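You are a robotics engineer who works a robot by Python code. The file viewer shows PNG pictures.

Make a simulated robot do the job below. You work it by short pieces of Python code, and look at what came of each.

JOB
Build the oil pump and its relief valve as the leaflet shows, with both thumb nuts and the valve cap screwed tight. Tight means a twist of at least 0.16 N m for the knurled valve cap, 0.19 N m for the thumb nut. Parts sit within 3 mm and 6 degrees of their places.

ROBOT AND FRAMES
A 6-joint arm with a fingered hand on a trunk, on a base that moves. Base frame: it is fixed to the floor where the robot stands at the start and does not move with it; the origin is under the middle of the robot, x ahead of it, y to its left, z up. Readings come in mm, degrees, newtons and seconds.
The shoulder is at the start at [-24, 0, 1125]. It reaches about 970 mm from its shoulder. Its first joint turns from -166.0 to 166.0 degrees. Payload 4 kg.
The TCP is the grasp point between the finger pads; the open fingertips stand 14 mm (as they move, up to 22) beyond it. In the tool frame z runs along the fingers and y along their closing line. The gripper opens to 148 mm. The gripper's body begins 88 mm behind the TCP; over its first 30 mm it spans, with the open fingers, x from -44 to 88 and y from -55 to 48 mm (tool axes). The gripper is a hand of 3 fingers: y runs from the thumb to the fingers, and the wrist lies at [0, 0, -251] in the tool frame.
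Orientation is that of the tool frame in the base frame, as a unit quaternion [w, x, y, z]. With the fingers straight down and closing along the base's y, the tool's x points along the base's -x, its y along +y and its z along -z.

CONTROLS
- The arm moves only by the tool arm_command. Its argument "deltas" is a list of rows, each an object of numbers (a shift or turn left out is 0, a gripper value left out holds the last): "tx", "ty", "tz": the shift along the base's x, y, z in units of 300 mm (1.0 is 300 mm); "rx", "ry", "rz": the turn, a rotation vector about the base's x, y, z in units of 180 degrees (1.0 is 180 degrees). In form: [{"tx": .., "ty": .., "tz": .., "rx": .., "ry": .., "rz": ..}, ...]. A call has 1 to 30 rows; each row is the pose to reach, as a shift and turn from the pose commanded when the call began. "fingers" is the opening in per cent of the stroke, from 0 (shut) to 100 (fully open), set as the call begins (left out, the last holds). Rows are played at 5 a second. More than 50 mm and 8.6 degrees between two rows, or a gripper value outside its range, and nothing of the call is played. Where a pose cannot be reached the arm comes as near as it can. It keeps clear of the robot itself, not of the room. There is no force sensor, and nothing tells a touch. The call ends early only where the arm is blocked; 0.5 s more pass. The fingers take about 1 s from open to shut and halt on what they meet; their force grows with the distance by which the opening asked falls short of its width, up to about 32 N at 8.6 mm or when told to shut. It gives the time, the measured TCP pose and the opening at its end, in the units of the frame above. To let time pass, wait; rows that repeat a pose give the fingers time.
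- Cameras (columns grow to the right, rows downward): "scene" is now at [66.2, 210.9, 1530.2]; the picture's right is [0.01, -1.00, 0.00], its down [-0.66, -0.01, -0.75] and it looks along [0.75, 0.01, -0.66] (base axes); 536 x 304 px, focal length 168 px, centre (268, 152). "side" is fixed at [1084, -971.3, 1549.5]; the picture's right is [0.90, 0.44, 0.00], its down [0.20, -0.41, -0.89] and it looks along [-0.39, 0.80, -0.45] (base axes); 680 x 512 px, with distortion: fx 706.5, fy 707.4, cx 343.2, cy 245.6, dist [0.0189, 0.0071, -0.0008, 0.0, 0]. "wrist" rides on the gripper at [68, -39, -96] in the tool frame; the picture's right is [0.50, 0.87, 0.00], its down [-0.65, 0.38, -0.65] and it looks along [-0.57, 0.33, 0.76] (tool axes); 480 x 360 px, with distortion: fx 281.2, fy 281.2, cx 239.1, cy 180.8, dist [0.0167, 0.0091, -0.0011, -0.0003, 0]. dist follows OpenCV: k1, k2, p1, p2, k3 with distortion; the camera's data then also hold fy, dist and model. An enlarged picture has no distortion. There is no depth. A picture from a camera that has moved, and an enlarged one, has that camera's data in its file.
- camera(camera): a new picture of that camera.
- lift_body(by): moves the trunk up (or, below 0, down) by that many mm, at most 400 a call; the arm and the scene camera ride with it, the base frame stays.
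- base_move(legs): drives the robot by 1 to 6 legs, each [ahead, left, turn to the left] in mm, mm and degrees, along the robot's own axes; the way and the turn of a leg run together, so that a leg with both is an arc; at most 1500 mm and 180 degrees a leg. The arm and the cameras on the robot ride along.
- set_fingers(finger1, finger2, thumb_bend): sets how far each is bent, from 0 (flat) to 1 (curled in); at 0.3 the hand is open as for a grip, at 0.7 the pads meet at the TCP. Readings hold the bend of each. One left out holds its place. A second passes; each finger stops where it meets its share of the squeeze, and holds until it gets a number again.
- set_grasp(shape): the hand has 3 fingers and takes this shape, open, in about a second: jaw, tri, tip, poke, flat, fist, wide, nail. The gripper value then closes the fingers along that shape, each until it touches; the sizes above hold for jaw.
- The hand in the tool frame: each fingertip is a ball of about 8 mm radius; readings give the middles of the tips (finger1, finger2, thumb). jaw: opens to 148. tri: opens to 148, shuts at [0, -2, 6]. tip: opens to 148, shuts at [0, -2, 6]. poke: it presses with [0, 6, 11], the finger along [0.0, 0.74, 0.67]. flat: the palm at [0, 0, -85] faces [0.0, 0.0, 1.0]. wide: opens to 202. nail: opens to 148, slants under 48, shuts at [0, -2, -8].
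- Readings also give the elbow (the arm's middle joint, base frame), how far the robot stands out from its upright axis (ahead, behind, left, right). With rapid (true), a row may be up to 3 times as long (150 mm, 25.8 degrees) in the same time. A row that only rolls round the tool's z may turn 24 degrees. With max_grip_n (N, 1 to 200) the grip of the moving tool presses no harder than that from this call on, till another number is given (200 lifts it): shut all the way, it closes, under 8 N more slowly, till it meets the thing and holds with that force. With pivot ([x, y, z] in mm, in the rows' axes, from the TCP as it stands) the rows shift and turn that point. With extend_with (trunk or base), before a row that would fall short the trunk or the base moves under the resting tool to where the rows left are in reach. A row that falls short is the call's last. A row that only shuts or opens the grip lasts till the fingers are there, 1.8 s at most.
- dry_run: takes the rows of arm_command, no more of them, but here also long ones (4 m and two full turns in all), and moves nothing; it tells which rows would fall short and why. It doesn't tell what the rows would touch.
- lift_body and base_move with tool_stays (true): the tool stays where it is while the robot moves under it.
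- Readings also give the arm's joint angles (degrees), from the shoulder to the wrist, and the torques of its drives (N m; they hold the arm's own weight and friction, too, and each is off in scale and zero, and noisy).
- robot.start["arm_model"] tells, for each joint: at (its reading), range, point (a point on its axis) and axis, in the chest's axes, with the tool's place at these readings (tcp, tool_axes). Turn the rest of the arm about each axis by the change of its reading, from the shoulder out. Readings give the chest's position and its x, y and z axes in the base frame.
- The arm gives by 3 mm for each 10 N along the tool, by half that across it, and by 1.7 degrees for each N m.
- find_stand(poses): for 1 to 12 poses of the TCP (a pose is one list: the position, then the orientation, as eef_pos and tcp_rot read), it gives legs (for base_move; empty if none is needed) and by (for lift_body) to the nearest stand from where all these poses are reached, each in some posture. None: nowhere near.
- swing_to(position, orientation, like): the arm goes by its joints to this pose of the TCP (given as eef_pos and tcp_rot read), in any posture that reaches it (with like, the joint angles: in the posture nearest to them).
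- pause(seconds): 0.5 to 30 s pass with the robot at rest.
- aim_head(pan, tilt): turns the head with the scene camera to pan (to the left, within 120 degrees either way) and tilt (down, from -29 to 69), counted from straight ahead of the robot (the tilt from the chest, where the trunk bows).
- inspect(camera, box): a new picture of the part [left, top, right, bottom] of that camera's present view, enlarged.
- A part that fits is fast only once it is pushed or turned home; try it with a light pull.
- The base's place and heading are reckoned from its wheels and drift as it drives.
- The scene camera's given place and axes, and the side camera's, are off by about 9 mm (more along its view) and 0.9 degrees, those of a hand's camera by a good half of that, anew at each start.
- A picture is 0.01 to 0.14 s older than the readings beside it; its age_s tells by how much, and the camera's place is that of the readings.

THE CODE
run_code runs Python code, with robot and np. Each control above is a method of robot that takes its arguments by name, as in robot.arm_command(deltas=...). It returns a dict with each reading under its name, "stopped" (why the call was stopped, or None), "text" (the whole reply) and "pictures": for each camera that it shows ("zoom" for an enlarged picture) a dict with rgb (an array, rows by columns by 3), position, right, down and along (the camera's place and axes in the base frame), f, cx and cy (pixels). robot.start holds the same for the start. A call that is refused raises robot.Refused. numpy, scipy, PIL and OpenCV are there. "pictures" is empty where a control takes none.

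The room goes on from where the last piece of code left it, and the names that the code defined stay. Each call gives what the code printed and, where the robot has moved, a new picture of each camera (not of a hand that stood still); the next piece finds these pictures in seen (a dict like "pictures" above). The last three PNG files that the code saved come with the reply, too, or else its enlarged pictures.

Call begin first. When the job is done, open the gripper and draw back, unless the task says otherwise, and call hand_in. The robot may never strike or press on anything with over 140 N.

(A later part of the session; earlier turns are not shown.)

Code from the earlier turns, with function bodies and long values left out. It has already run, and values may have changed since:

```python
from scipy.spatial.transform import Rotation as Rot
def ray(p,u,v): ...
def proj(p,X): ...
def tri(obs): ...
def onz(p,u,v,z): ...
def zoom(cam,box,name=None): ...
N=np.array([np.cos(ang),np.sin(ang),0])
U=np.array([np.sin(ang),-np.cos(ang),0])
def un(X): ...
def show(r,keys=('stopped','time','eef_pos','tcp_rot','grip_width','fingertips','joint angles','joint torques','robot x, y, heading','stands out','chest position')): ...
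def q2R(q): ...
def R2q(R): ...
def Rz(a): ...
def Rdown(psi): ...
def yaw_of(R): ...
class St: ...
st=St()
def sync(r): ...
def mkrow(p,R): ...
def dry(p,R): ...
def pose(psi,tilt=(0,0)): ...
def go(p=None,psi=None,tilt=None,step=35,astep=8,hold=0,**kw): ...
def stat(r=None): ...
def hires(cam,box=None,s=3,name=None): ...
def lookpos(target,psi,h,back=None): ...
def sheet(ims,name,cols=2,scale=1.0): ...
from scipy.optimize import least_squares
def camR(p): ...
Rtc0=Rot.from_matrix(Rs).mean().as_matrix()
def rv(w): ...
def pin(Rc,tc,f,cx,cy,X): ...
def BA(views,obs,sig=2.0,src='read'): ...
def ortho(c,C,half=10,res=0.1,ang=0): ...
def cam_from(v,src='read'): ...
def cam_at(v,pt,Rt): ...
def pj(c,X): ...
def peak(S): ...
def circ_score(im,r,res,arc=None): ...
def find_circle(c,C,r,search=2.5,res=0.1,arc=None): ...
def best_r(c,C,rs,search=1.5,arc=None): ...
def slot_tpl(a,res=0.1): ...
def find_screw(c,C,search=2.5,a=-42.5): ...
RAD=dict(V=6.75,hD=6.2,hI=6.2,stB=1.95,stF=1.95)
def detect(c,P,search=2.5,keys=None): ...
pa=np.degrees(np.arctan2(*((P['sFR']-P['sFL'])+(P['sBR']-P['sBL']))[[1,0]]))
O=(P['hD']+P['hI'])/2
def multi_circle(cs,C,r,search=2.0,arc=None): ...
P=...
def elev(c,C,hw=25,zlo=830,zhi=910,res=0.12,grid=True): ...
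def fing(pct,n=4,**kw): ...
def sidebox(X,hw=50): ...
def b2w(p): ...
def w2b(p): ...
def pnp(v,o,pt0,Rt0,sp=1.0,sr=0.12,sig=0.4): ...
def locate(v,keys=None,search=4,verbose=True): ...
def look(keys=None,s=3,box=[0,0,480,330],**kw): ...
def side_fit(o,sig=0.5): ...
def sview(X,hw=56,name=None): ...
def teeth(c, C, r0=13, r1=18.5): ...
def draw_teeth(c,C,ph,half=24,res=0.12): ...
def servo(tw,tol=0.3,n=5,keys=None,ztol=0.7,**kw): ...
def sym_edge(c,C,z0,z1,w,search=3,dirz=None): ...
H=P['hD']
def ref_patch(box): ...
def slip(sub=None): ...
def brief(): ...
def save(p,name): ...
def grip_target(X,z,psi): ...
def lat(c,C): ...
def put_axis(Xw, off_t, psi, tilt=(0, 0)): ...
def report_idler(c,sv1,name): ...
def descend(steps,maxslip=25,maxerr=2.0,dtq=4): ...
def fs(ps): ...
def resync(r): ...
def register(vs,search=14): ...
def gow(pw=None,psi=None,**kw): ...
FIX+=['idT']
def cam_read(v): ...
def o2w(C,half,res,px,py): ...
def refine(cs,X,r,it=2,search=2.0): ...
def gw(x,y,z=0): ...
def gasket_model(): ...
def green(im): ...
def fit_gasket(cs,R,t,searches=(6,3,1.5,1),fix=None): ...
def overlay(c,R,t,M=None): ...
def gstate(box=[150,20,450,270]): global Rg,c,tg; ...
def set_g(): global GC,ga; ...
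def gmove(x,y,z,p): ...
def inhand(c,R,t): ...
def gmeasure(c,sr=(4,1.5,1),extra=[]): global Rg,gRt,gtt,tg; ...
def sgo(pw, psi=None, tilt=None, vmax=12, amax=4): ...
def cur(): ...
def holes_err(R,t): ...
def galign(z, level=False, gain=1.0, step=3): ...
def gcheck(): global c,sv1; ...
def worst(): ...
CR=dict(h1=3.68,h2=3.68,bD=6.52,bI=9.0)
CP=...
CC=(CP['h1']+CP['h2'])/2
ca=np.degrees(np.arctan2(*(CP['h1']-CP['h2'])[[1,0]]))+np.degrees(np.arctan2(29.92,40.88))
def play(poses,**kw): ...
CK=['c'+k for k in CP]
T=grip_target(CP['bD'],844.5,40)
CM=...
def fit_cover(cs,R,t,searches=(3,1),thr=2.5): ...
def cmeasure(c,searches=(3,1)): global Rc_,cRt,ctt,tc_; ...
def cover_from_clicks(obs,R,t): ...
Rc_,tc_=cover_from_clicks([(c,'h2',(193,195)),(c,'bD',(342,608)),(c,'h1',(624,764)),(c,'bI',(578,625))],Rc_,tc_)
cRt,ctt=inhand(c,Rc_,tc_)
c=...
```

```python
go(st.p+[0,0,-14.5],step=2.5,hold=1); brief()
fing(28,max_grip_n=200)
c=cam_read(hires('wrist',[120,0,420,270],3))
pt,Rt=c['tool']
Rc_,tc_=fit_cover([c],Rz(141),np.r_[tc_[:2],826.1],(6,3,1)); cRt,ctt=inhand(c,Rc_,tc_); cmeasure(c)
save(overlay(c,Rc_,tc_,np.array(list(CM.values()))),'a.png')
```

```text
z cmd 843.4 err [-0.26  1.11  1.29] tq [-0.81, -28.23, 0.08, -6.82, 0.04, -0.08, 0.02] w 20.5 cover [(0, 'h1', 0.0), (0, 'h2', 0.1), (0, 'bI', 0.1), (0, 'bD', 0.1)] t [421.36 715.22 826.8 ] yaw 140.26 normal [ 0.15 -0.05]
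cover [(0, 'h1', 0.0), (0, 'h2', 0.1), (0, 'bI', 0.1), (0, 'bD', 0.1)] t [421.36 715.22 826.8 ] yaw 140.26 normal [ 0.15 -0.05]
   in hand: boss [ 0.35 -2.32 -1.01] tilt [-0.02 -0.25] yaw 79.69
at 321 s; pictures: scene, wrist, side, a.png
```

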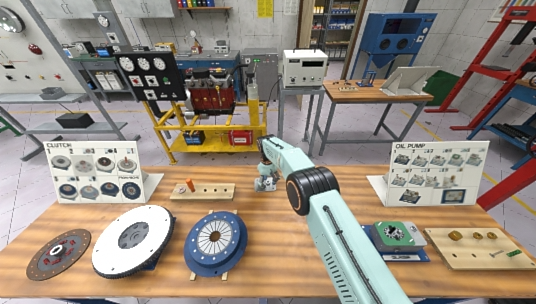

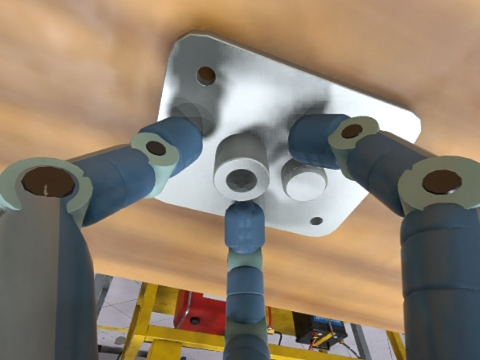

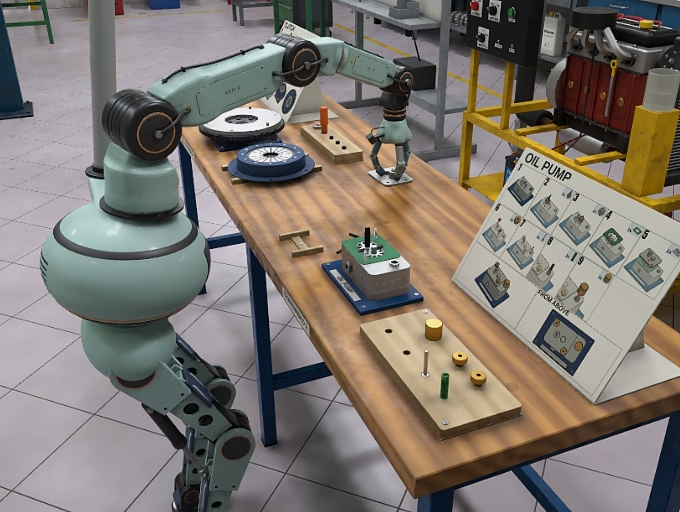

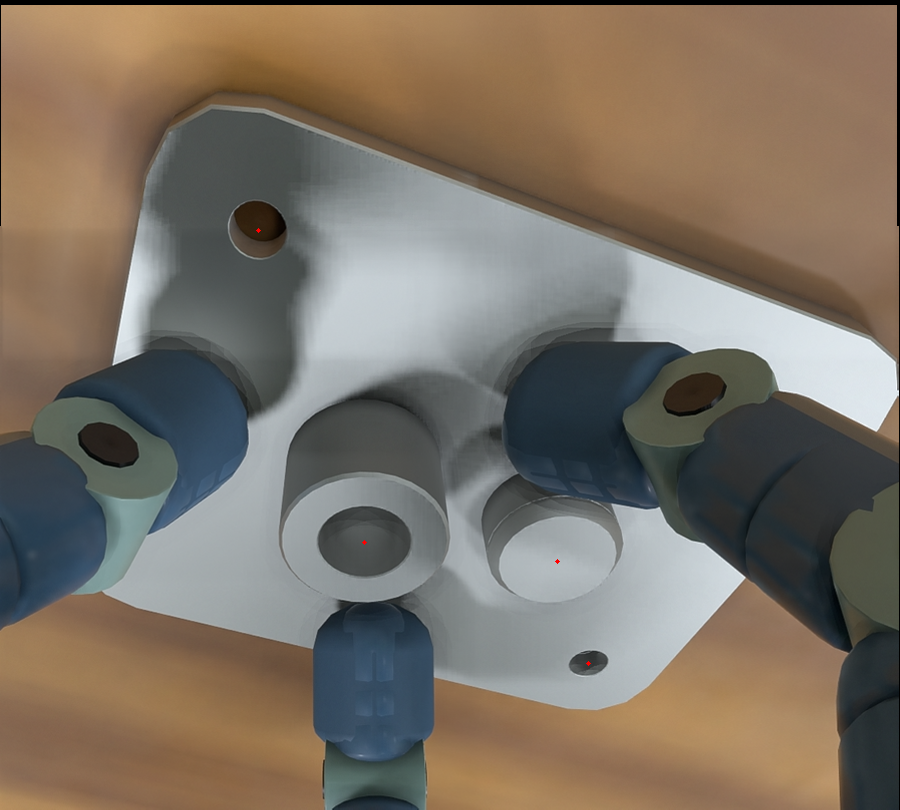

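```python
def cover_to_P():
    for k in CM: P['c'+k]=tc_+Rc_@CM[k]
cover_to_P(); ca=np.degrees(np.arctan2(Rc_[1,0],Rc_[0,0]))
T=grip_target(P['cbD'],P['cbD'][2]-0.7,ca-90); T=np.r_[P['cbD'][:2],P['cbD'][2]-0.7]
go(st.p+T-c['tool'][0],psi=ca-90,step=2,hold=1)
c=servo(T,tol=0.45,n=6,keys=CK,box=[120,0,420,270]); cRt,ctt=inhand(c,Rc_,tc_)
r=fing(12.5,n=6); stat()
def cw(): 
    global c
    c=cam_read(hires('wrist',[170,40,410,260],4)); cmeasure(c,(4,1))
cw()
go(st.p+[0,0,12],step=4,hold=1); stat(); cw()
for i in range(4):
    st.r=robot.pause(seconds=1.5); print(st.r['time'],st.r['grip_width'],st.r['fingertips']); cw()
save(c,'a.png')
```

```text
tool [433.56 705.15 845.06] -cmd [0.25 0.9  0.97] rot [ 0.27 -0.31  0.04] sd [0.04 0.08 0.13] {'ch1': 0.1, 'ch2': 0.1, 'cbI': 0.1, 'cbD': 0.1}
servo err [-0.05  0.09  0.09]
t 323.5 cmd [436.48 705.09 843.73] psi 50.3 err [0.22 0.71 1.77] rot [ 0.15 -0.31 -0.1 ] w 24.0 
   j [-19.0, 65.4, 0.0, 41.8, -2.9, 65.4, -73.3] tq [-0.59, -26.76, 0.26, -6.84, -0.14, 0.1, 0.03] 
   tips [[14.3, 7.7, 4.3], [-13.7, 7.3, 5.4], [0.3, -16.9, 4.7]]
cover [(0, 'h1', 0.0), (0, 'h2', 0.0), (0, 'bI', 0.1), (0, 'bD', 0.1)] t [421.09 714.56 827.27] yaw 139.73 normal [0.17 0.05]
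   in hand: boss [ 0.23 -0.17 -1.01] tilt [-0.5  -0.18] yaw 90.47
t 324.6 cmd [436.48 705.09 855.73] psi 50.3 err [0.12 0.41 1.67] rot [ 0.15 -0.31 -0.1 ] w 24.0 
   j [-19.1, 64.2, 0.0, 42.1, -3.0, 66.3, -73.2] tq [-0.89, -28.0, 0.1, -7.79, 0.03, 0.08, 0.04] 
   tips [[14.6, 9.7, 5.0], [-13.7, 7.3, 5.4], [0.3, -16.9, 4.7]]
cover [(0, 'h2', 0.0), (0, 'bI', 0.0), (0, 'bD', 0.0)] t [422.16 715.64 838.9 ] yaw 134.75 normal [-1.44  0.79]
   in hand: boss [ 0.24 -0.03 -1.04] tilt [-0.03  1.52] yaw 95.34
326.1 24.0 [[14.6, 9.7, 5.0], [-13.7, 7.3, 5.4], [0.3, -16.9, 4.7]]
cover [(0, 'h1', 0.2), (0, 'h2', 0.1), (0, 'bI', 0.6), (0, 'bD', 0.3)] t [422.12 715.53 838.77] yaw 134.47 normal [-1.38  1.17]
   in hand: boss [ 0.24 -0.01 -1.08] tilt [-0.34  1.71] yaw 95.63
327.6 24.0 [[14.6, 9.7, 5.0], [-13.7, 7.3, 5.4], [0.3, -16.9, 4.7]]
cover [(0, 'h1', 0.2), (0, 'h2', 0.2), (0, 'bI', 0.6), (0, 'bD', 0.3)] t [422.12 715.53 838.77] yaw 134.46 normal [-1.39  1.17]
   in hand: boss [ 0.24 -0.   -1.08] tilt [-0.33  1.72] yaw 95.63
329.1 24.0 [[15.0, 8.0, 5.2], [-13.8, 8.6, 5.5], [0.3, -16.9, 4.7]]
cover [(0, 'h1', 0.2), (0, 'h2', 0.2), (0, 'bI', 0.6), (0, 'bD', 0.3)] t [421.85 715.23 838.74] yaw 135.54 normal [-1.45  1.12]
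   in hand: boss [ 0.38 -0.   -1.06] tilt [-0.25  1.74] yaw 94.55
330.6 23.7 [[15.0, 8.0, 5.2], [-13.8, 8.6, 5.5], [0.3, -16.9, 4.7]]
cover [(0, 'h1', 0.2), (0, 'h2', 0.1), (0, 'bI', 0.5), (0, 'bD', 0.3)] t [421.87 715.24 838.74] yaw 135.61 normal [-1.28  0.92]
   in hand: boss [ 0.35 -0.1  -0.99] tilt [-0.21  1.48] yaw 94.49
at 331 s; pictures: scene, wrist, side, a.png
```

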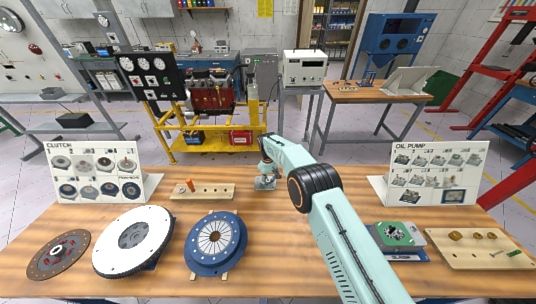

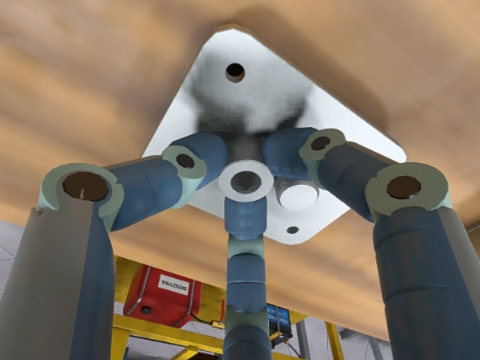

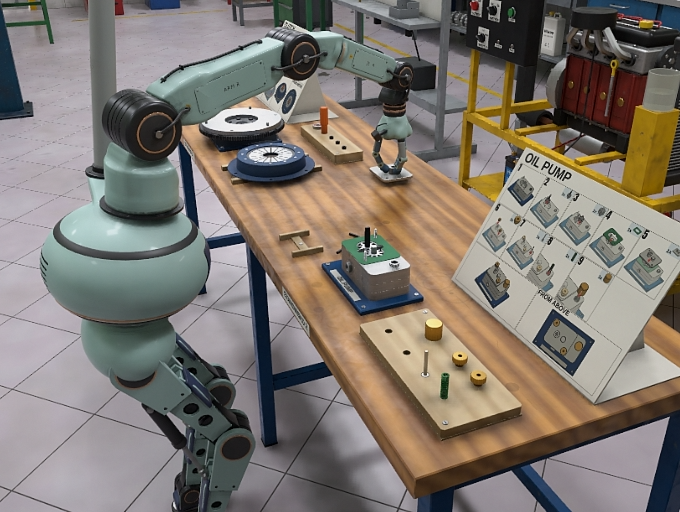

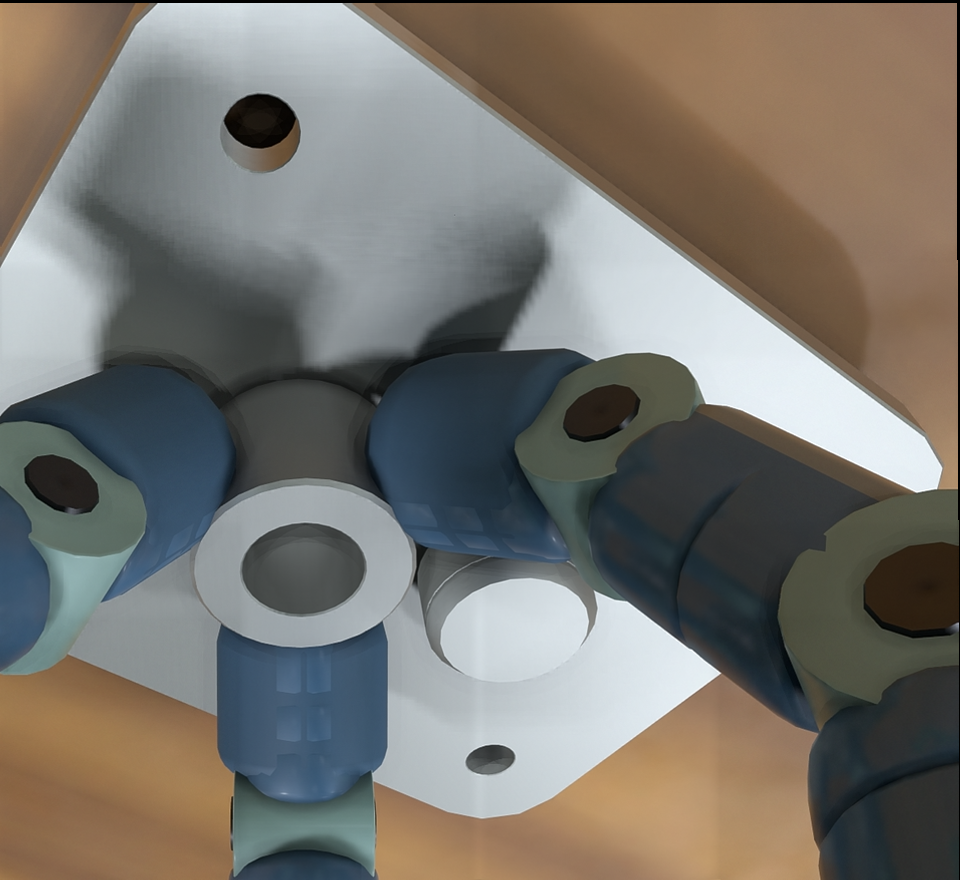

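```python
sgo(np.r_[cur()[:2]-N[:2]*30,975],vmax=20)
sgo(np.r_[(U*200+N*540)[:2],975],psi=-128,vmax=20,amax=5); cw()
sgo(np.r_[H[:2],972],vmax=16); stat()
FIX.remove('idT')
c=look(box=[0,0,480,330]); cmeasure(c,(5,1)); print(O,pa)
sv1=sview(np.r_[O[:2],930],50,'b.png'); fit_cover([c,sv1],Rc_,tc_)
save(overlay(c,Rc_,tc_,np.array(list(CM.values()))),'a.png')
```

```text
cover [(0, 'h1', 0.2), (0, 'h2', 0.2), (0, 'bI', 1.0), (0, 'bD', 0.3)] t [518.07 261.29 955.4 ] yaw -46.49 normal [ 0.13 -1.59]
   in hand: boss [-0.08 -1.08 -1.05] tilt [-1.37  0.78] yaw 98.61
t 346.7 cmd [578.08 187.98 970.54] psi -128.0 err [ 3.02 -0.78 -0.14] rot [0.06 0.41 0.29] w 24.3 
   j [32.3, 17.7, 0.0, 113.8, 6.2, 42.5, 48.0] tq [0.72, -16.99, 0.05, -5.56, -0.03, -0.06, 0.06] 
   tips [[14.2, 8.3, 4.0], [-13.9, 7.6, 4.7], [-0.5, -16.7, 4.1]]
tool [576.3  187.07 970.55] -cmd [ 1.61 -0.01 -0.35] rot [0.09 0.35 0.16] sd [0.34 0.26 0.21] {'sBR': 0.1, 'sFL': 0.0, 'tBL': 0.0}
cover [(0, 'h1', 0.0), (0, 'h2', 0.0), (0, 'bD', 0.0)] t [586.17 176.46 951.99] yaw -47.39 normal [ 1.45 -2.62]
   in hand: boss [-0.09 -0.41 -1.11] tilt [-1.32  2.43] yaw 99.54
[586.72 177.25 865.92] -42.83379098544029
cover [(0, 'h1', 0.2), (0, 'h2', 2.0), (0, 'bD', 0.6), (1, 'h1', 1.2), (1, 'bI', 0.4), (1, 'bD', 0.2)] t [586.15 175.92 951.35] yaw -47.36 normal [ 1.27 -2.47]
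at 347 s; pictures: scene, wrist, side, b.png, a.png
```

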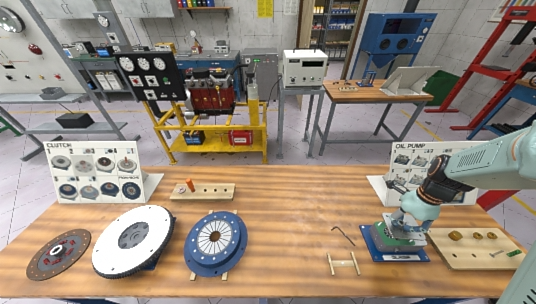

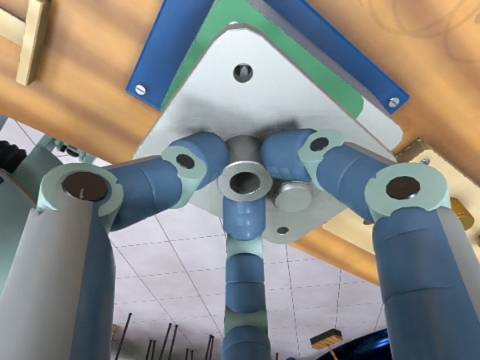

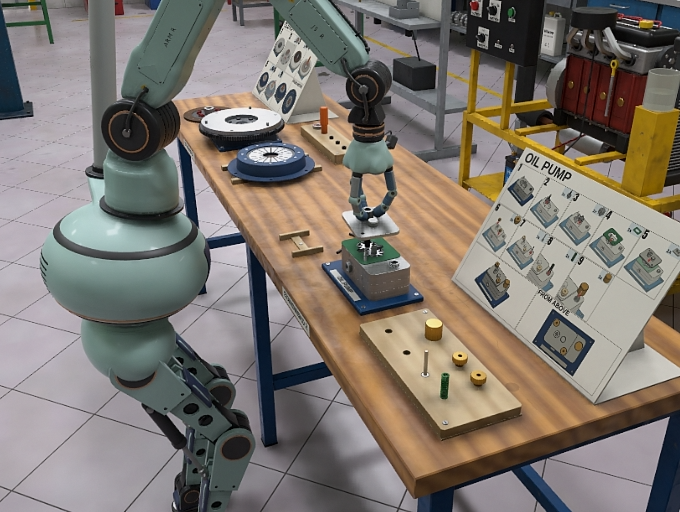

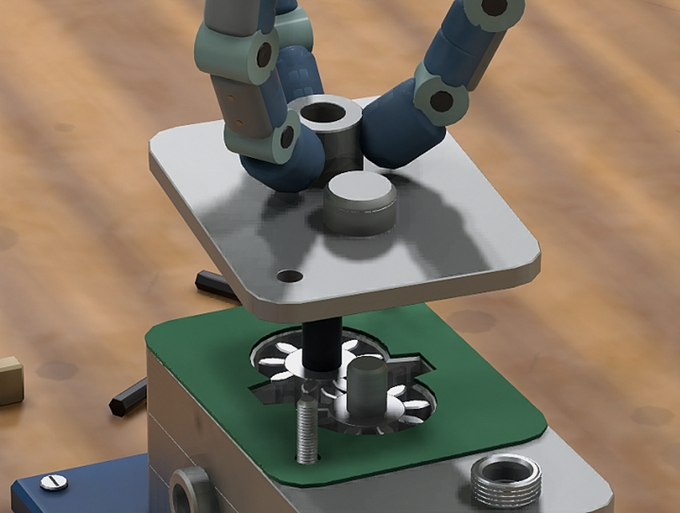

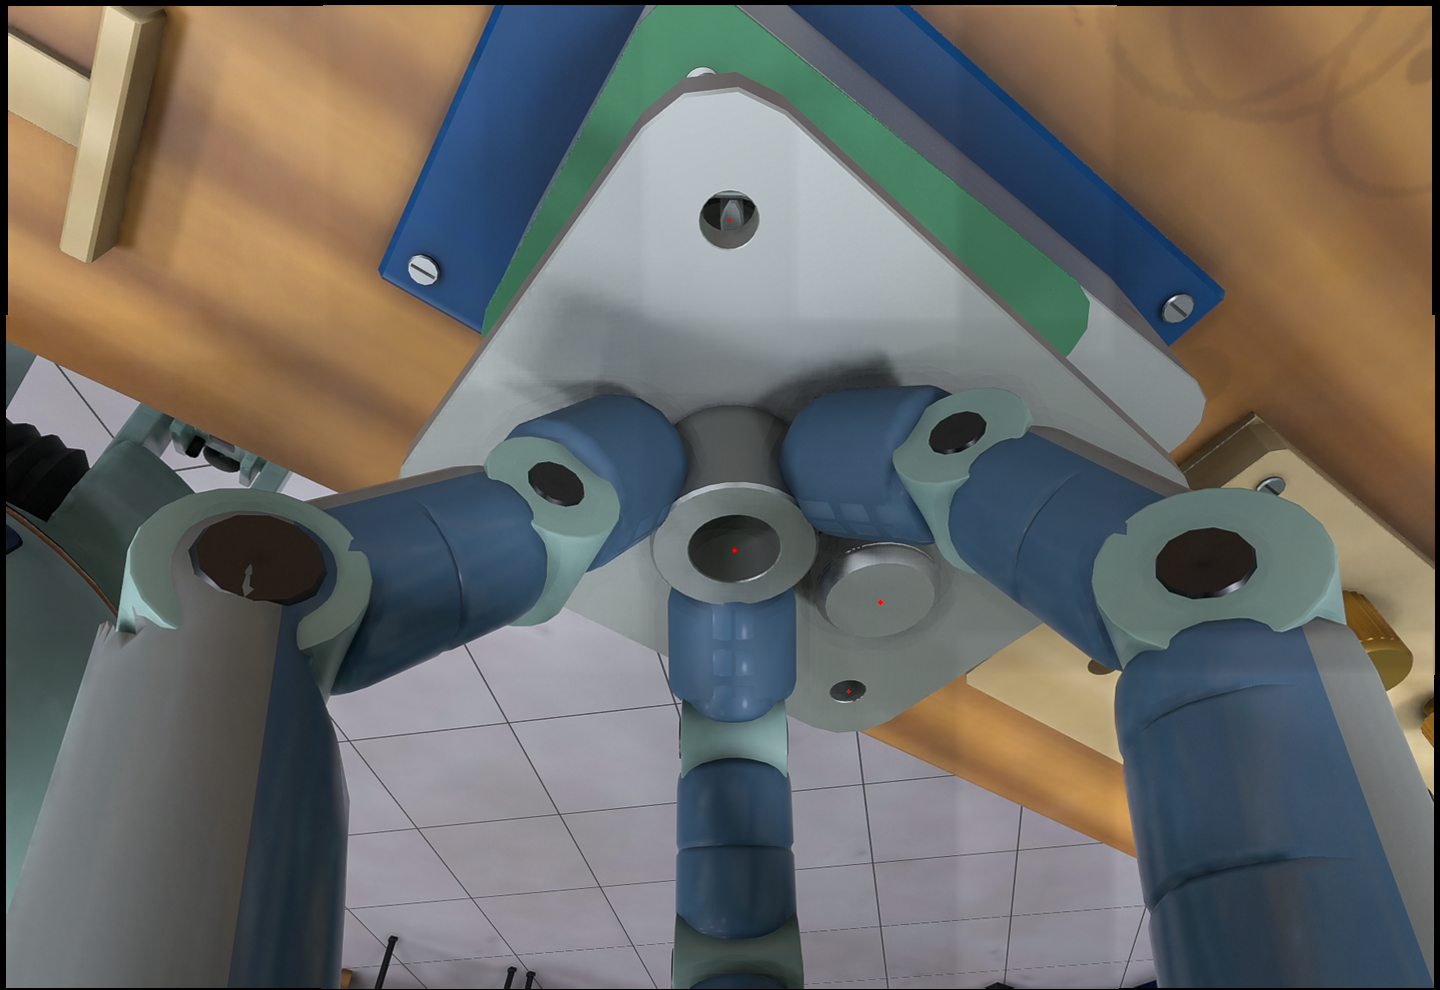

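```python
HD=np.array([575.3,188.0])
def joint_cover(S=4):
    global c,sv1,Rc_,tc_,cRt,ctt
    v=hires('wrist',[60,0,450,300],3); c=locate(v,verbose=False); pt,Rt=c['tool']
    Rc_,tc_=Rt@cRt,pt+Rt@ctt
    import io,contextlib
    with contextlib.redirect_stdout(io.StringIO()): Rc_,tc_=fit_cover([c],Rc_,tc_,(S,1.5))
    sv1=sview(np.r_[O[:2],tc_[2]-10],50)
    fo=detect(c,P,1.0,list(c.get('e',{})) or FIX); ob=[]
    for i,cc in enumerate((c,sv1)):
        for k in CM:
            X0=tc_+Rc_@CM[k]; X,s=find_circle(cc,X0,CR[k],(1.0,2.0)[i])
            if s>2.5 and np.abs(X-X0).max()<(0.9,1.9)[i]: ob.append((i,k,pj(cc,X)))
    Rb=Rz(st.Wy)@camR(v)@Rtc0.T; pb=b2w(v['read']['eef_pos'])
    def f(x):
        cw_=cam_at(v,pt+x[9:],rv(x[6:9])@Rt); Rn=rv(x[:3])@Rc_; tn=tc_+x[3:6]
        res=[(pj((cw_,sv1)[i],tn+Rn@CM[k])-uv)/(0.4,0.5)[i] for i,k,uv in ob]+[(pj(cw_,P[k])-uv)/0.4 for k,uv in fo.items()]
        return np.concatenate(res+[Rot.from_matrix(cw_['tool'][1]@Rb.T).as_rotvec()/np.radians(0.12),(cw_['tool'][0]-pb)/1.0,x[:3]/0.05,x[3:6]/5])
    s=least_squares(f,np.zeros(12),loss='soft_l1',x_scale=([0.01]*3+[1]*3)*2); x=s.x
    c=cam_at(v,pt+x[9:],rv(x[6:9])@Rt); Rc_=rv(x[:3])@Rc_; tc_=tc_+x[3:6]; cRt,ctt=inhand(c,Rc_,tc_)
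    b=tc_+Rc_@np.array([-15.86,0,-7]); yaw=np.degrees(np.arctan2(Rc_[1,0],Rc_[0,0]))
    hs=[(tc_+Rc_@(CM[k]+[0,0,-7])-P[q]).round(2) for k,q in (('h1','stF'),('h2','stB'))]
    print('n',len(ob),len(fo),'cost %.1f'%s.cost,'bore',b[:2]-HD,'z %.1f'%b[2],'dyaw %.2f'%(yaw-pa),'normal',np.degrees(Rc_[:2,2]),'holes',hs,'lag %.1f'%(c['tool'][0][2]-cur()[2]),'bossz %.1f'%(ctt+cRt@CM['bD'])[2],'tq',st.r['joint torques'][1])
    return b,yaw-pa,np.degrees(Rc_[:2,2]),hs
def calign(z,gain=1.0,level=1.0,step=2,xy=True):
    pt,Rt=c['tool']; dy=(pa-np.degrees(np.arctan2(Rc_[1,0],Rc_[0,0])))*gain
    n=Rc_[:,2]; tl=np.degrees([n[1],-n[0]])*level; Rc=rv(np.radians([tl[0],tl[1],0]))@Rz(dy)
    b=tc_+Rc_@np.array([-15.86,0,-7]); tgt=np.r_[b[:2]+(HD-b[:2])*(gain if xy else 0),z]
    go(st.p+(tgt-Rc@(b-pt))-pt,psi=st.psi+dy,tilt=st.tilt+tl,step=step,astep=1.5,hold=1)
joint_cover()
calign(937); joint_cover()
calign(934); joint_cover()
save(c,'a.png'); save(sv1,'b.png')
```

```text
n 4 3 cost 3.7 bore [-0.3   0.17] z 945.4 dyaw -4.52 normal [ 1.46 -2.59] holes [array([-5.16, -1.16, 32.24]), array([ 3.01, -0.33, 37.07])] lag -1.7 bossz -1.0 tq -16.99
n 7 2 cost 2.7 bore [-0.16 -0.  ] z 936.9 dyaw -0.61 normal [-0.17 -0.05] holes [array([-0.78, -0.14, 26.92]), array([ 0.46, -0.21, 26.94])] lag -1.5 bossz -0.7 tq -16.34
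n 7 2 cost 2.8 bore [-0.58 -0.15] z 934.7 dyaw -0.12 normal [0.25 0.3 ] holes [array([-0.68, -0.11, 24.95]), array([-0.29, -0.34, 24.49])] lag -0.9 bossz -0.7 tq -16.23
at 349 s; pictures: scene, wrist, side, a.png, b.png
```

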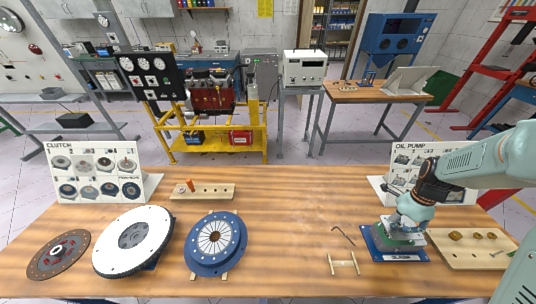

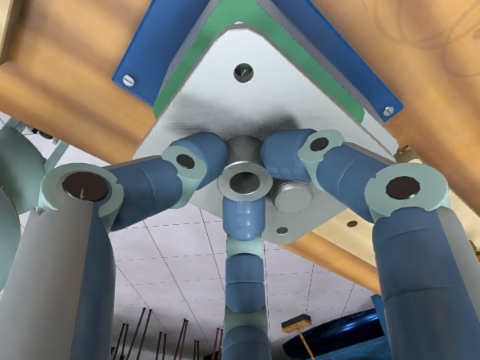

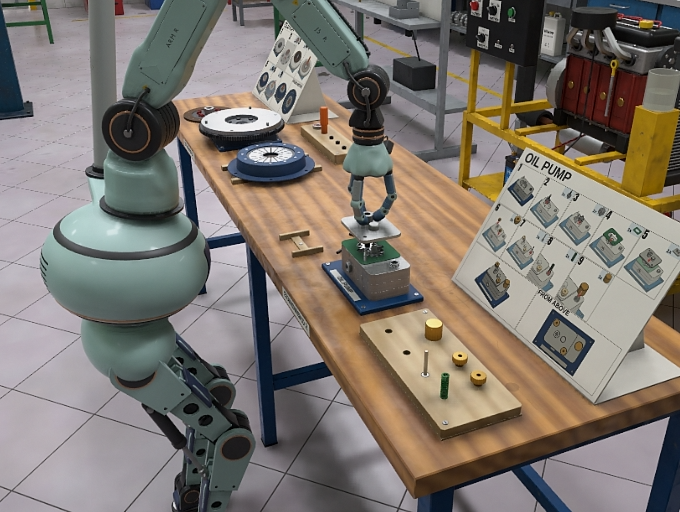

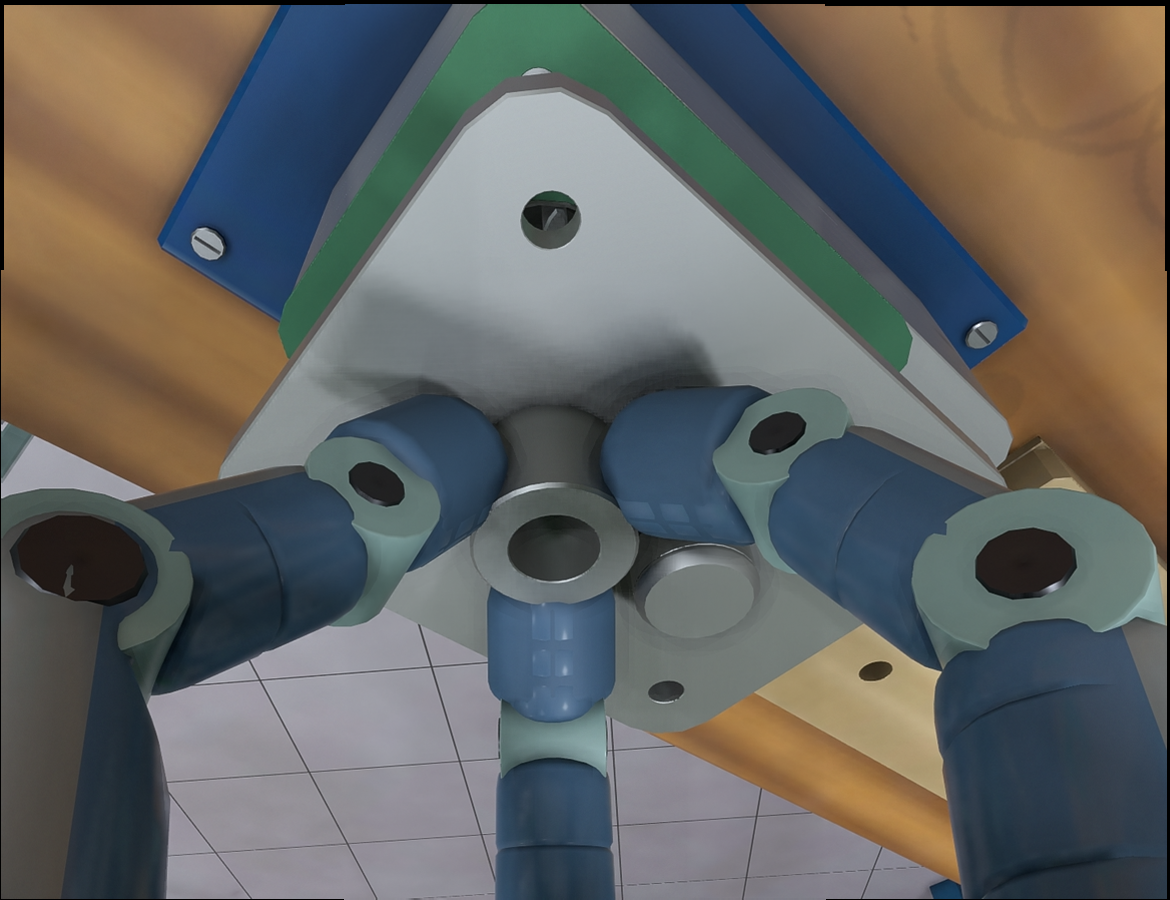

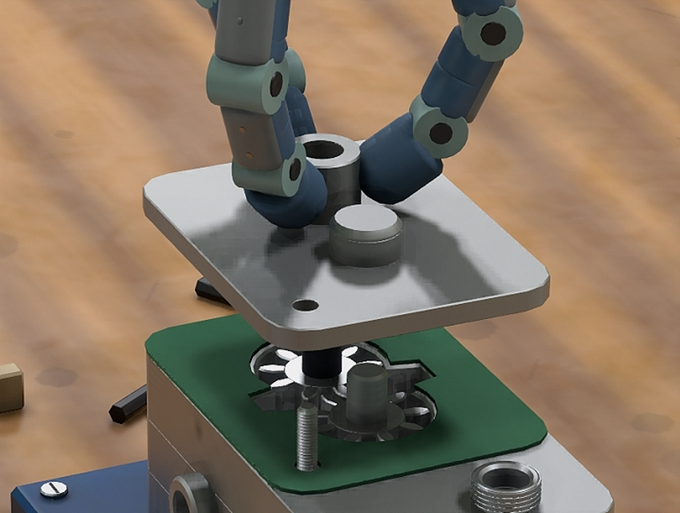

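```python
ok=True
for z in (930,926,923,920,916,912.5,909,906):
    calign(z,gain=0.7,level=0.5,step=1.5); b,dy,n,hs=joint_cover(3)
    if b[2]-z>1.8 or np.linalg.norm(n)>2.5 or st.r['joint torques'][1]>-13.5: print('halt'); break
save(c,'a.png'); save(sv1,'b.png')
```

```text
n 7 2 cost 4.6 bore [-0.29  0.03] z 929.6 dyaw 0.26 normal [ 0.3  -0.01] holes [array([ 0.  ,  0.22, 19.52]), array([-0.26, -0.15, 19.62])] lag -1.3 bossz -0.6 tq -17.05
n 7 2 cost 2.0 bore [-0.12  0.45] z 925.8 dyaw 0.31 normal [ 0.08 -0.18] holes [array([ 0.24,  0.66, 15.63]), array([-0.12,  0.28, 15.96])] lag -1.5 bossz -0.7 tq -16.95
n 7 2 cost 2.5 bore [-0.13  0.57] z 922.9 dyaw 0.34 normal [ 0.06 -0.09] holes [array([ 0.25,  0.79, 12.83]), array([-0.15,  0.4 , 12.98])] lag -1.6 bossz -0.7 tq -16.89
n 7 2 cost 2.2 bore [-0.33  0.21] z 920.4 dyaw -0.13 normal [ 0.07 -0.13] holes [array([-0.44,  0.25, 10.29]), array([-0.04,  0.02, 10.52])] lag -1.2 bossz -0.7 tq -16.8
n 7 2 cost 2.2 bore [ 0.15 -0.78] z 916.3 dyaw -0.15 normal [ 0.14 -0.26] holes [array([ 0.02, -0.75,  6.05]), array([ 0.46, -0.97,  6.53])] lag -0.9 bossz -0.6 tq -16.71
n 6 3 cost 40.0 bore [-1.54  1.7 ] z 911.1 dyaw 0.23 normal [-0.29  1.38] holes [array([-1.28,  1.89,  2.72]), array([-1.48,  1.51,  0.21])] lag -2.4 bossz -0.8 tq -16.53
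n 7 2 cost 3.7 bore [ 0.64 -0.57] z 909.6 dyaw -0.30 normal [ 0.55 -0.51] holes [array([ 0.35, -0.59, -1.1 ]), array([ 1.05, -0.77, -0.05])] lag -1.7 bossz -0.7 tq -17.59
n 7 3 cost 6.3 bore [ 0.45 -0.28] z 906.0 dyaw 0.02 normal [-0.02 -0.35] holes [array([ 0.5 , -0.19, -4.27]), array([ 0.65, -0.47, -3.68])] lag -1.6 bossz -0.6 tq -16.98
at 356 s; pictures: scene, wrist, side, a.png, b.png
```

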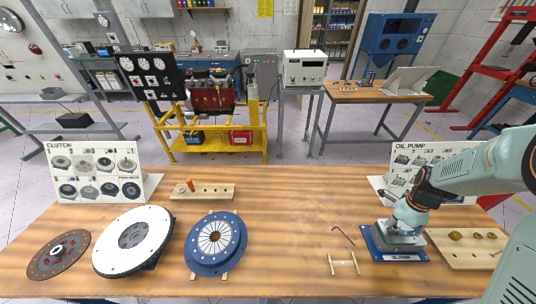

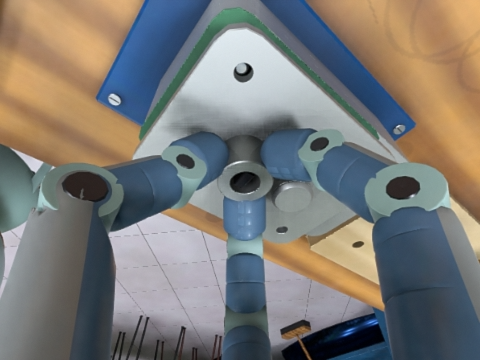

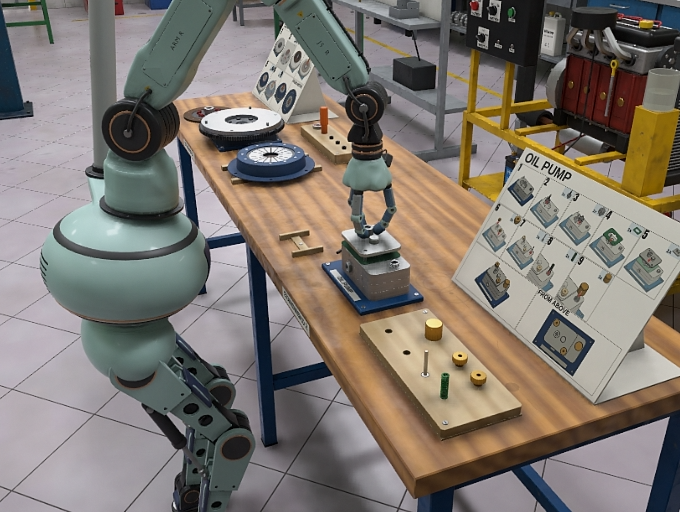

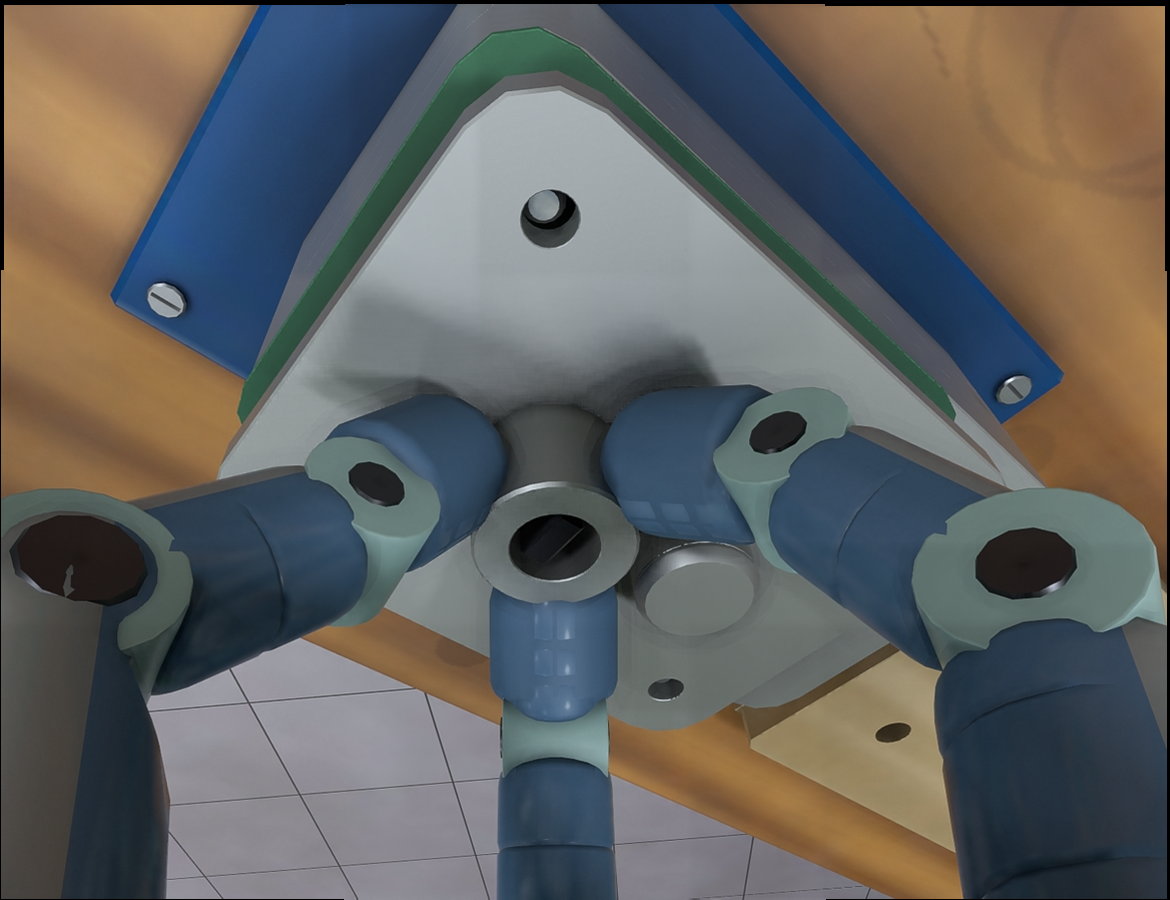

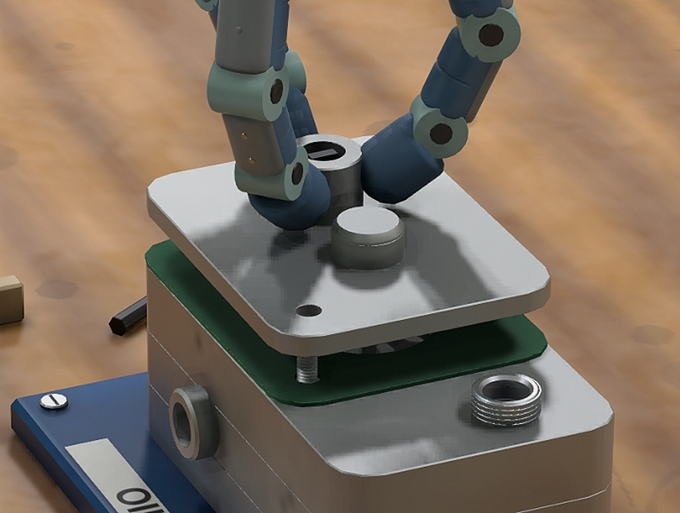

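```python
calign(903,gain=0.7,level=0.3,step=1.5); joint_cover(3)
t0=st.r['joint torques'][1]; z0=st.p[2]
for dz in (3,3,3,2,1.5,1,1,1):
    go(st.p+[0,0,-dz],step=1.5); brief(); print('down',z0-st.p[2])
    if st.r['joint torques'][1]-t0>3.0: break
joint_cover(3)
save(c,'a.png'); save(sv1,'b.png')
```

```text
n 7 4 cost 5.0 bore [ 0.06 -0.54] z 903.6 dyaw -0.36 normal [-0.01 -0.11] holes [array([-0.3 , -0.58, -6.43]), array([ 0.51, -0.74, -6.26])] lag -0.9 bossz -0.5 tq -17.16
z cmd 925.5 err [-0.15  0.85  0.91] tq [0.97, -17.38, 0.2, -4.96, -0.05, -0.03, 0.06] w 24.2 down 3.0
z cmd 922.5 err [-0.55 -0.15 -0.39] tq [1.38, -17.07, 0.05, -5.03, -0.01, 0.07, 0.01] w 24.2 down 6.0
z cmd 919.5 err [ 0.55 -0.05 -0.09] tq [0.91, -17.18, 0.21, -4.69, -0.01, 0.08, 0.05] w 24.2 down 9.0
z cmd 917.5 err [-0.05  1.95  1.11] tq [1.13, -17.02, 0.08, -4.75, 0.03, -0.02, 0.01] w 24.2 down 11.0
STOPPED stopped in row 1: the arm was blocked; the commanded pose is now the measured one time: 361.7
eef_pos: [580.8, 188.8, 930.4]
tcp_rot: [0.021, 0.878, 0.478, 0.005]
grip_width: 20.4
shape: tri
bend: [0.72, 0.74, 0.66]
fingertips: [[7.5, 3.7, 1.6], [-3.5, 2.3, -2.5], [-0.3, -8.6, 0.3]]
joint angles: [30.4, 21.4, 0.0, 116.3, 2.6, 34.7, 47.6]
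joint torques: [0.65, -14.17, 0.04, -3.29, -0.11, 0.07, 0.1]
elbow: [345.5, 145.1, 1437.4]
joints allow a turn about the tool's z of: [120.0, -220.0]
trunk travel left (down, up): [-276.0, 41.0]
robot x, y, heading: [168.2, 85.5, 47.1]
stands out: [445.0, 278.0, 334.0, 276.0]
chest position: [130.0, 43.7, 1130.2]
chest axes: [[0.6768, 0.7243, -0.1314], [-0.7307, 0.6827, -0.0002], [0.0896, 0.0961, 0.9913]]
head pan, tilt: [0.5, 41.1]
stopped in row 1: the arm was blocked; the commanded pose is now the measured one
Traceback (most recent call last):
  File "code65", line 5, in <module>
    go(st.p+[0,0,-dz],step=1.5); brief(); print('down',z0-st.p[2])
    ~~^^^^^^^^^^^^^^^^^^^^^^^^^
  File "code9", line 33, in go
    return play(ps,**kw)
  File "code56", line 6, in play
    r=_play(poses,**kw)
  File "code9", line 23, in play
    print('STOPPED',r['stopped'],r['text']); raise RuntimeError('stopped')
                                             ^^^^^^^^^^^^^^^^^^^^^^^^^^^^^
RuntimeError: stopped
at 362 s; pictures: scene, wrist, side, 1893_zoom.png, 1894_zoom.png, 1895_zoom.png
```

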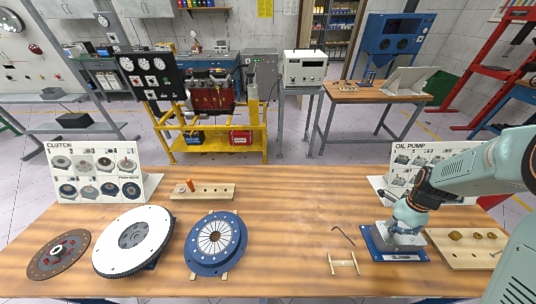

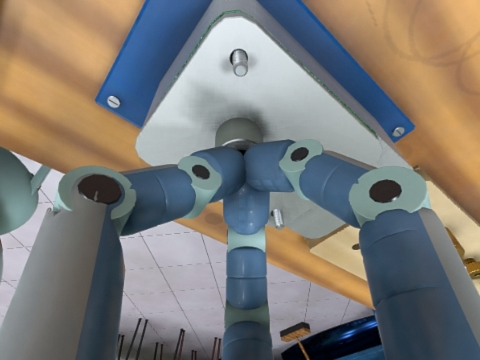

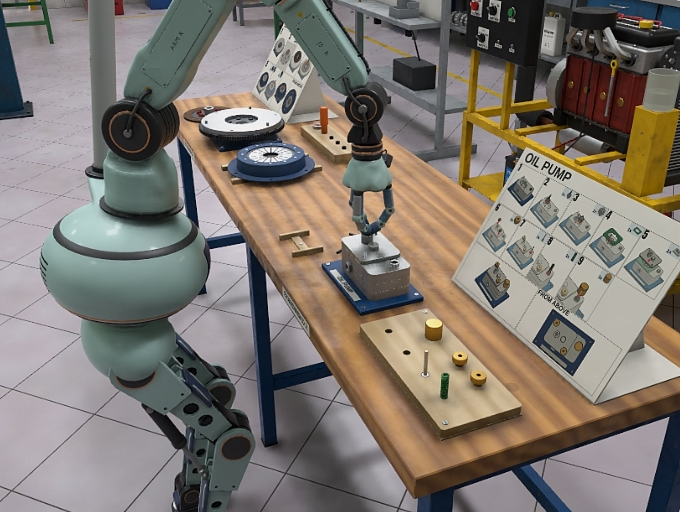

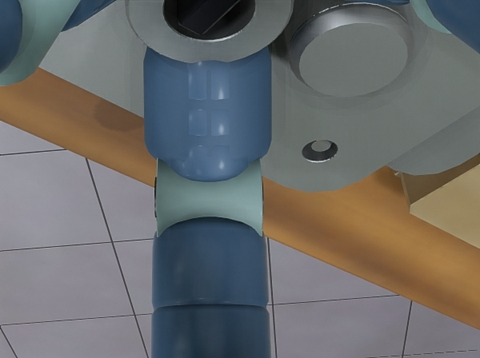

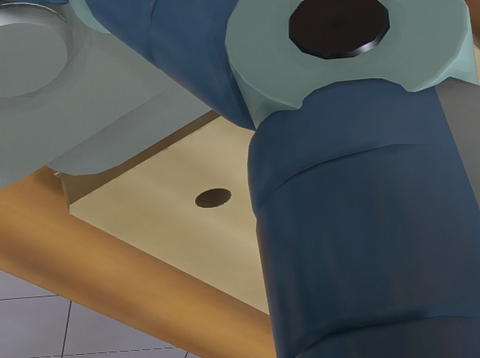

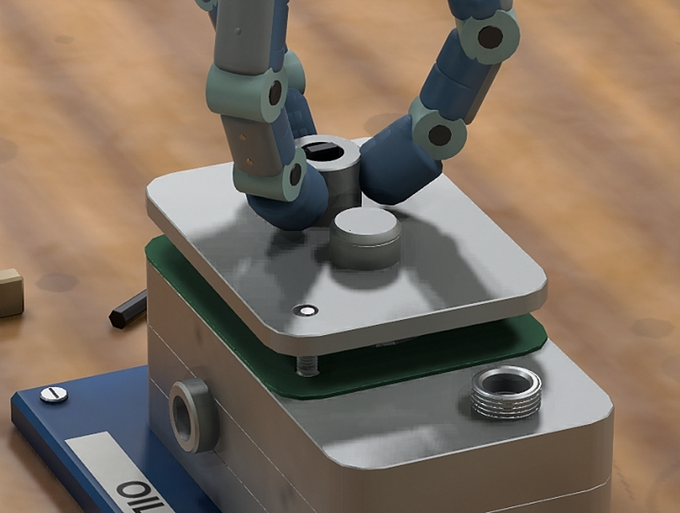

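```python
resync(st.r); print(st.p,st.psi,st.tilt)
sview(np.r_[O[:2],905],45,'c.png')
r=fing(35,n=5); stat()
go(st.p+[0,0,35],step=8); go(tilt=(0,0)); fing(100)
cs=[]; errs=[]
for psi in (-120,-40,30):
    gow(lookpos(np.r_[O[:2],897],psi,85),psi=psi,hold=1); cc=look(box=[0,0,480,330]); cs.append(cc); errs.append(cc['tool'][0]-b2w(st.p))
print(np.mean(errs,0))
sv1=sview(np.r_[O[:2],900],45,'b.png')
Rc_,tc_=fit_cover(cs+[sv1],Rz(pa),np.r_[O[:2],897.4]); print(O)
save(cs[1],'a.png')
```

```text
[580.8 188.8 930.4] -122.87056361129274 [-1.84 -1.65]
t 363.4 cmd [580.8 188.8 930.4] psi -122.9 err [-0.8  0.2 -0.8] rot [-0.25 -0.26  0.  ] w 51.4 
   j [30.2, 21.4, 0.0, 116.4, 2.1, 34.4, 48.1] tq [0.92, -15.99, 0.27, -4.85, 0.01, -0.02, 0.03] 
   tips [[29.5, 16.0, 6.7], [-30.2, 17.3, 6.0], [-0.2, -34.5, 5.8]]
tool [585.12 234.51 980.21] -cmd [-1.1  -0.05 -0.69] rot [-0.64 -0.09 -0.25] sd [0.11 0.12 0.19] {'sBL': 0.4, 'sBR': 0.1, 'sFL': 0.6, 'tBL': 0.3, 'stB': 0.1, 'V': 0.1, 'cap': 0.2, 'sp': 0.0}
tool [527.31 187.01 980.15] -cmd [-1.49  0.64 -0.75] rot [ 0.05 -0.58 -0.11] sd [0.18 0.14 0.19] {'sBL': 0.5, 'sFL': 0.7, 'sFR': 0.3, 'tBL': 0.1, 'stB': 0.2, 'V': 0.2, 'cap': 0.2, 'pl': 0.3}
tool [555.03 125.74 979.93] -cmd [-2.04 -0.03 -0.97] rot [ 0.59  0.03 -0.45] sd [0.17 0.16 0.12] {'sFL': 0.1, 'sFR': 0.2, 'stB': 0.0, 'stF': 0.0, 'V': 0.1}
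[-1.54  0.19 -0.8 ]
cover [(0, 'h1', 0.8), (0, 'h2', 1.2), (0, 'bI', 0.2), (0, 'bD', 0.4), (1, 'h1', 1.6), (1, 'h2', 0.8), (1, 'bI', 0.1), (1, 'bD', 0.1), (2, 'h1', 0.8), (2, 'h2', 0.1), (2, 'bI', 0.4), (2, 'bD', 0.1), (3, 'h1', 0.5), (3, 'h2', 0.1), (3, 'bI', 0.2), (3, 'bD', 0.3)] t [586.17 177.34 897.46] yaw -43.10 normal [ 0.05 -0.03]
[586.72 177.25 865.92]
at 372 s; pictures: scene, wrist, side, c.png, b.png, a.png
```

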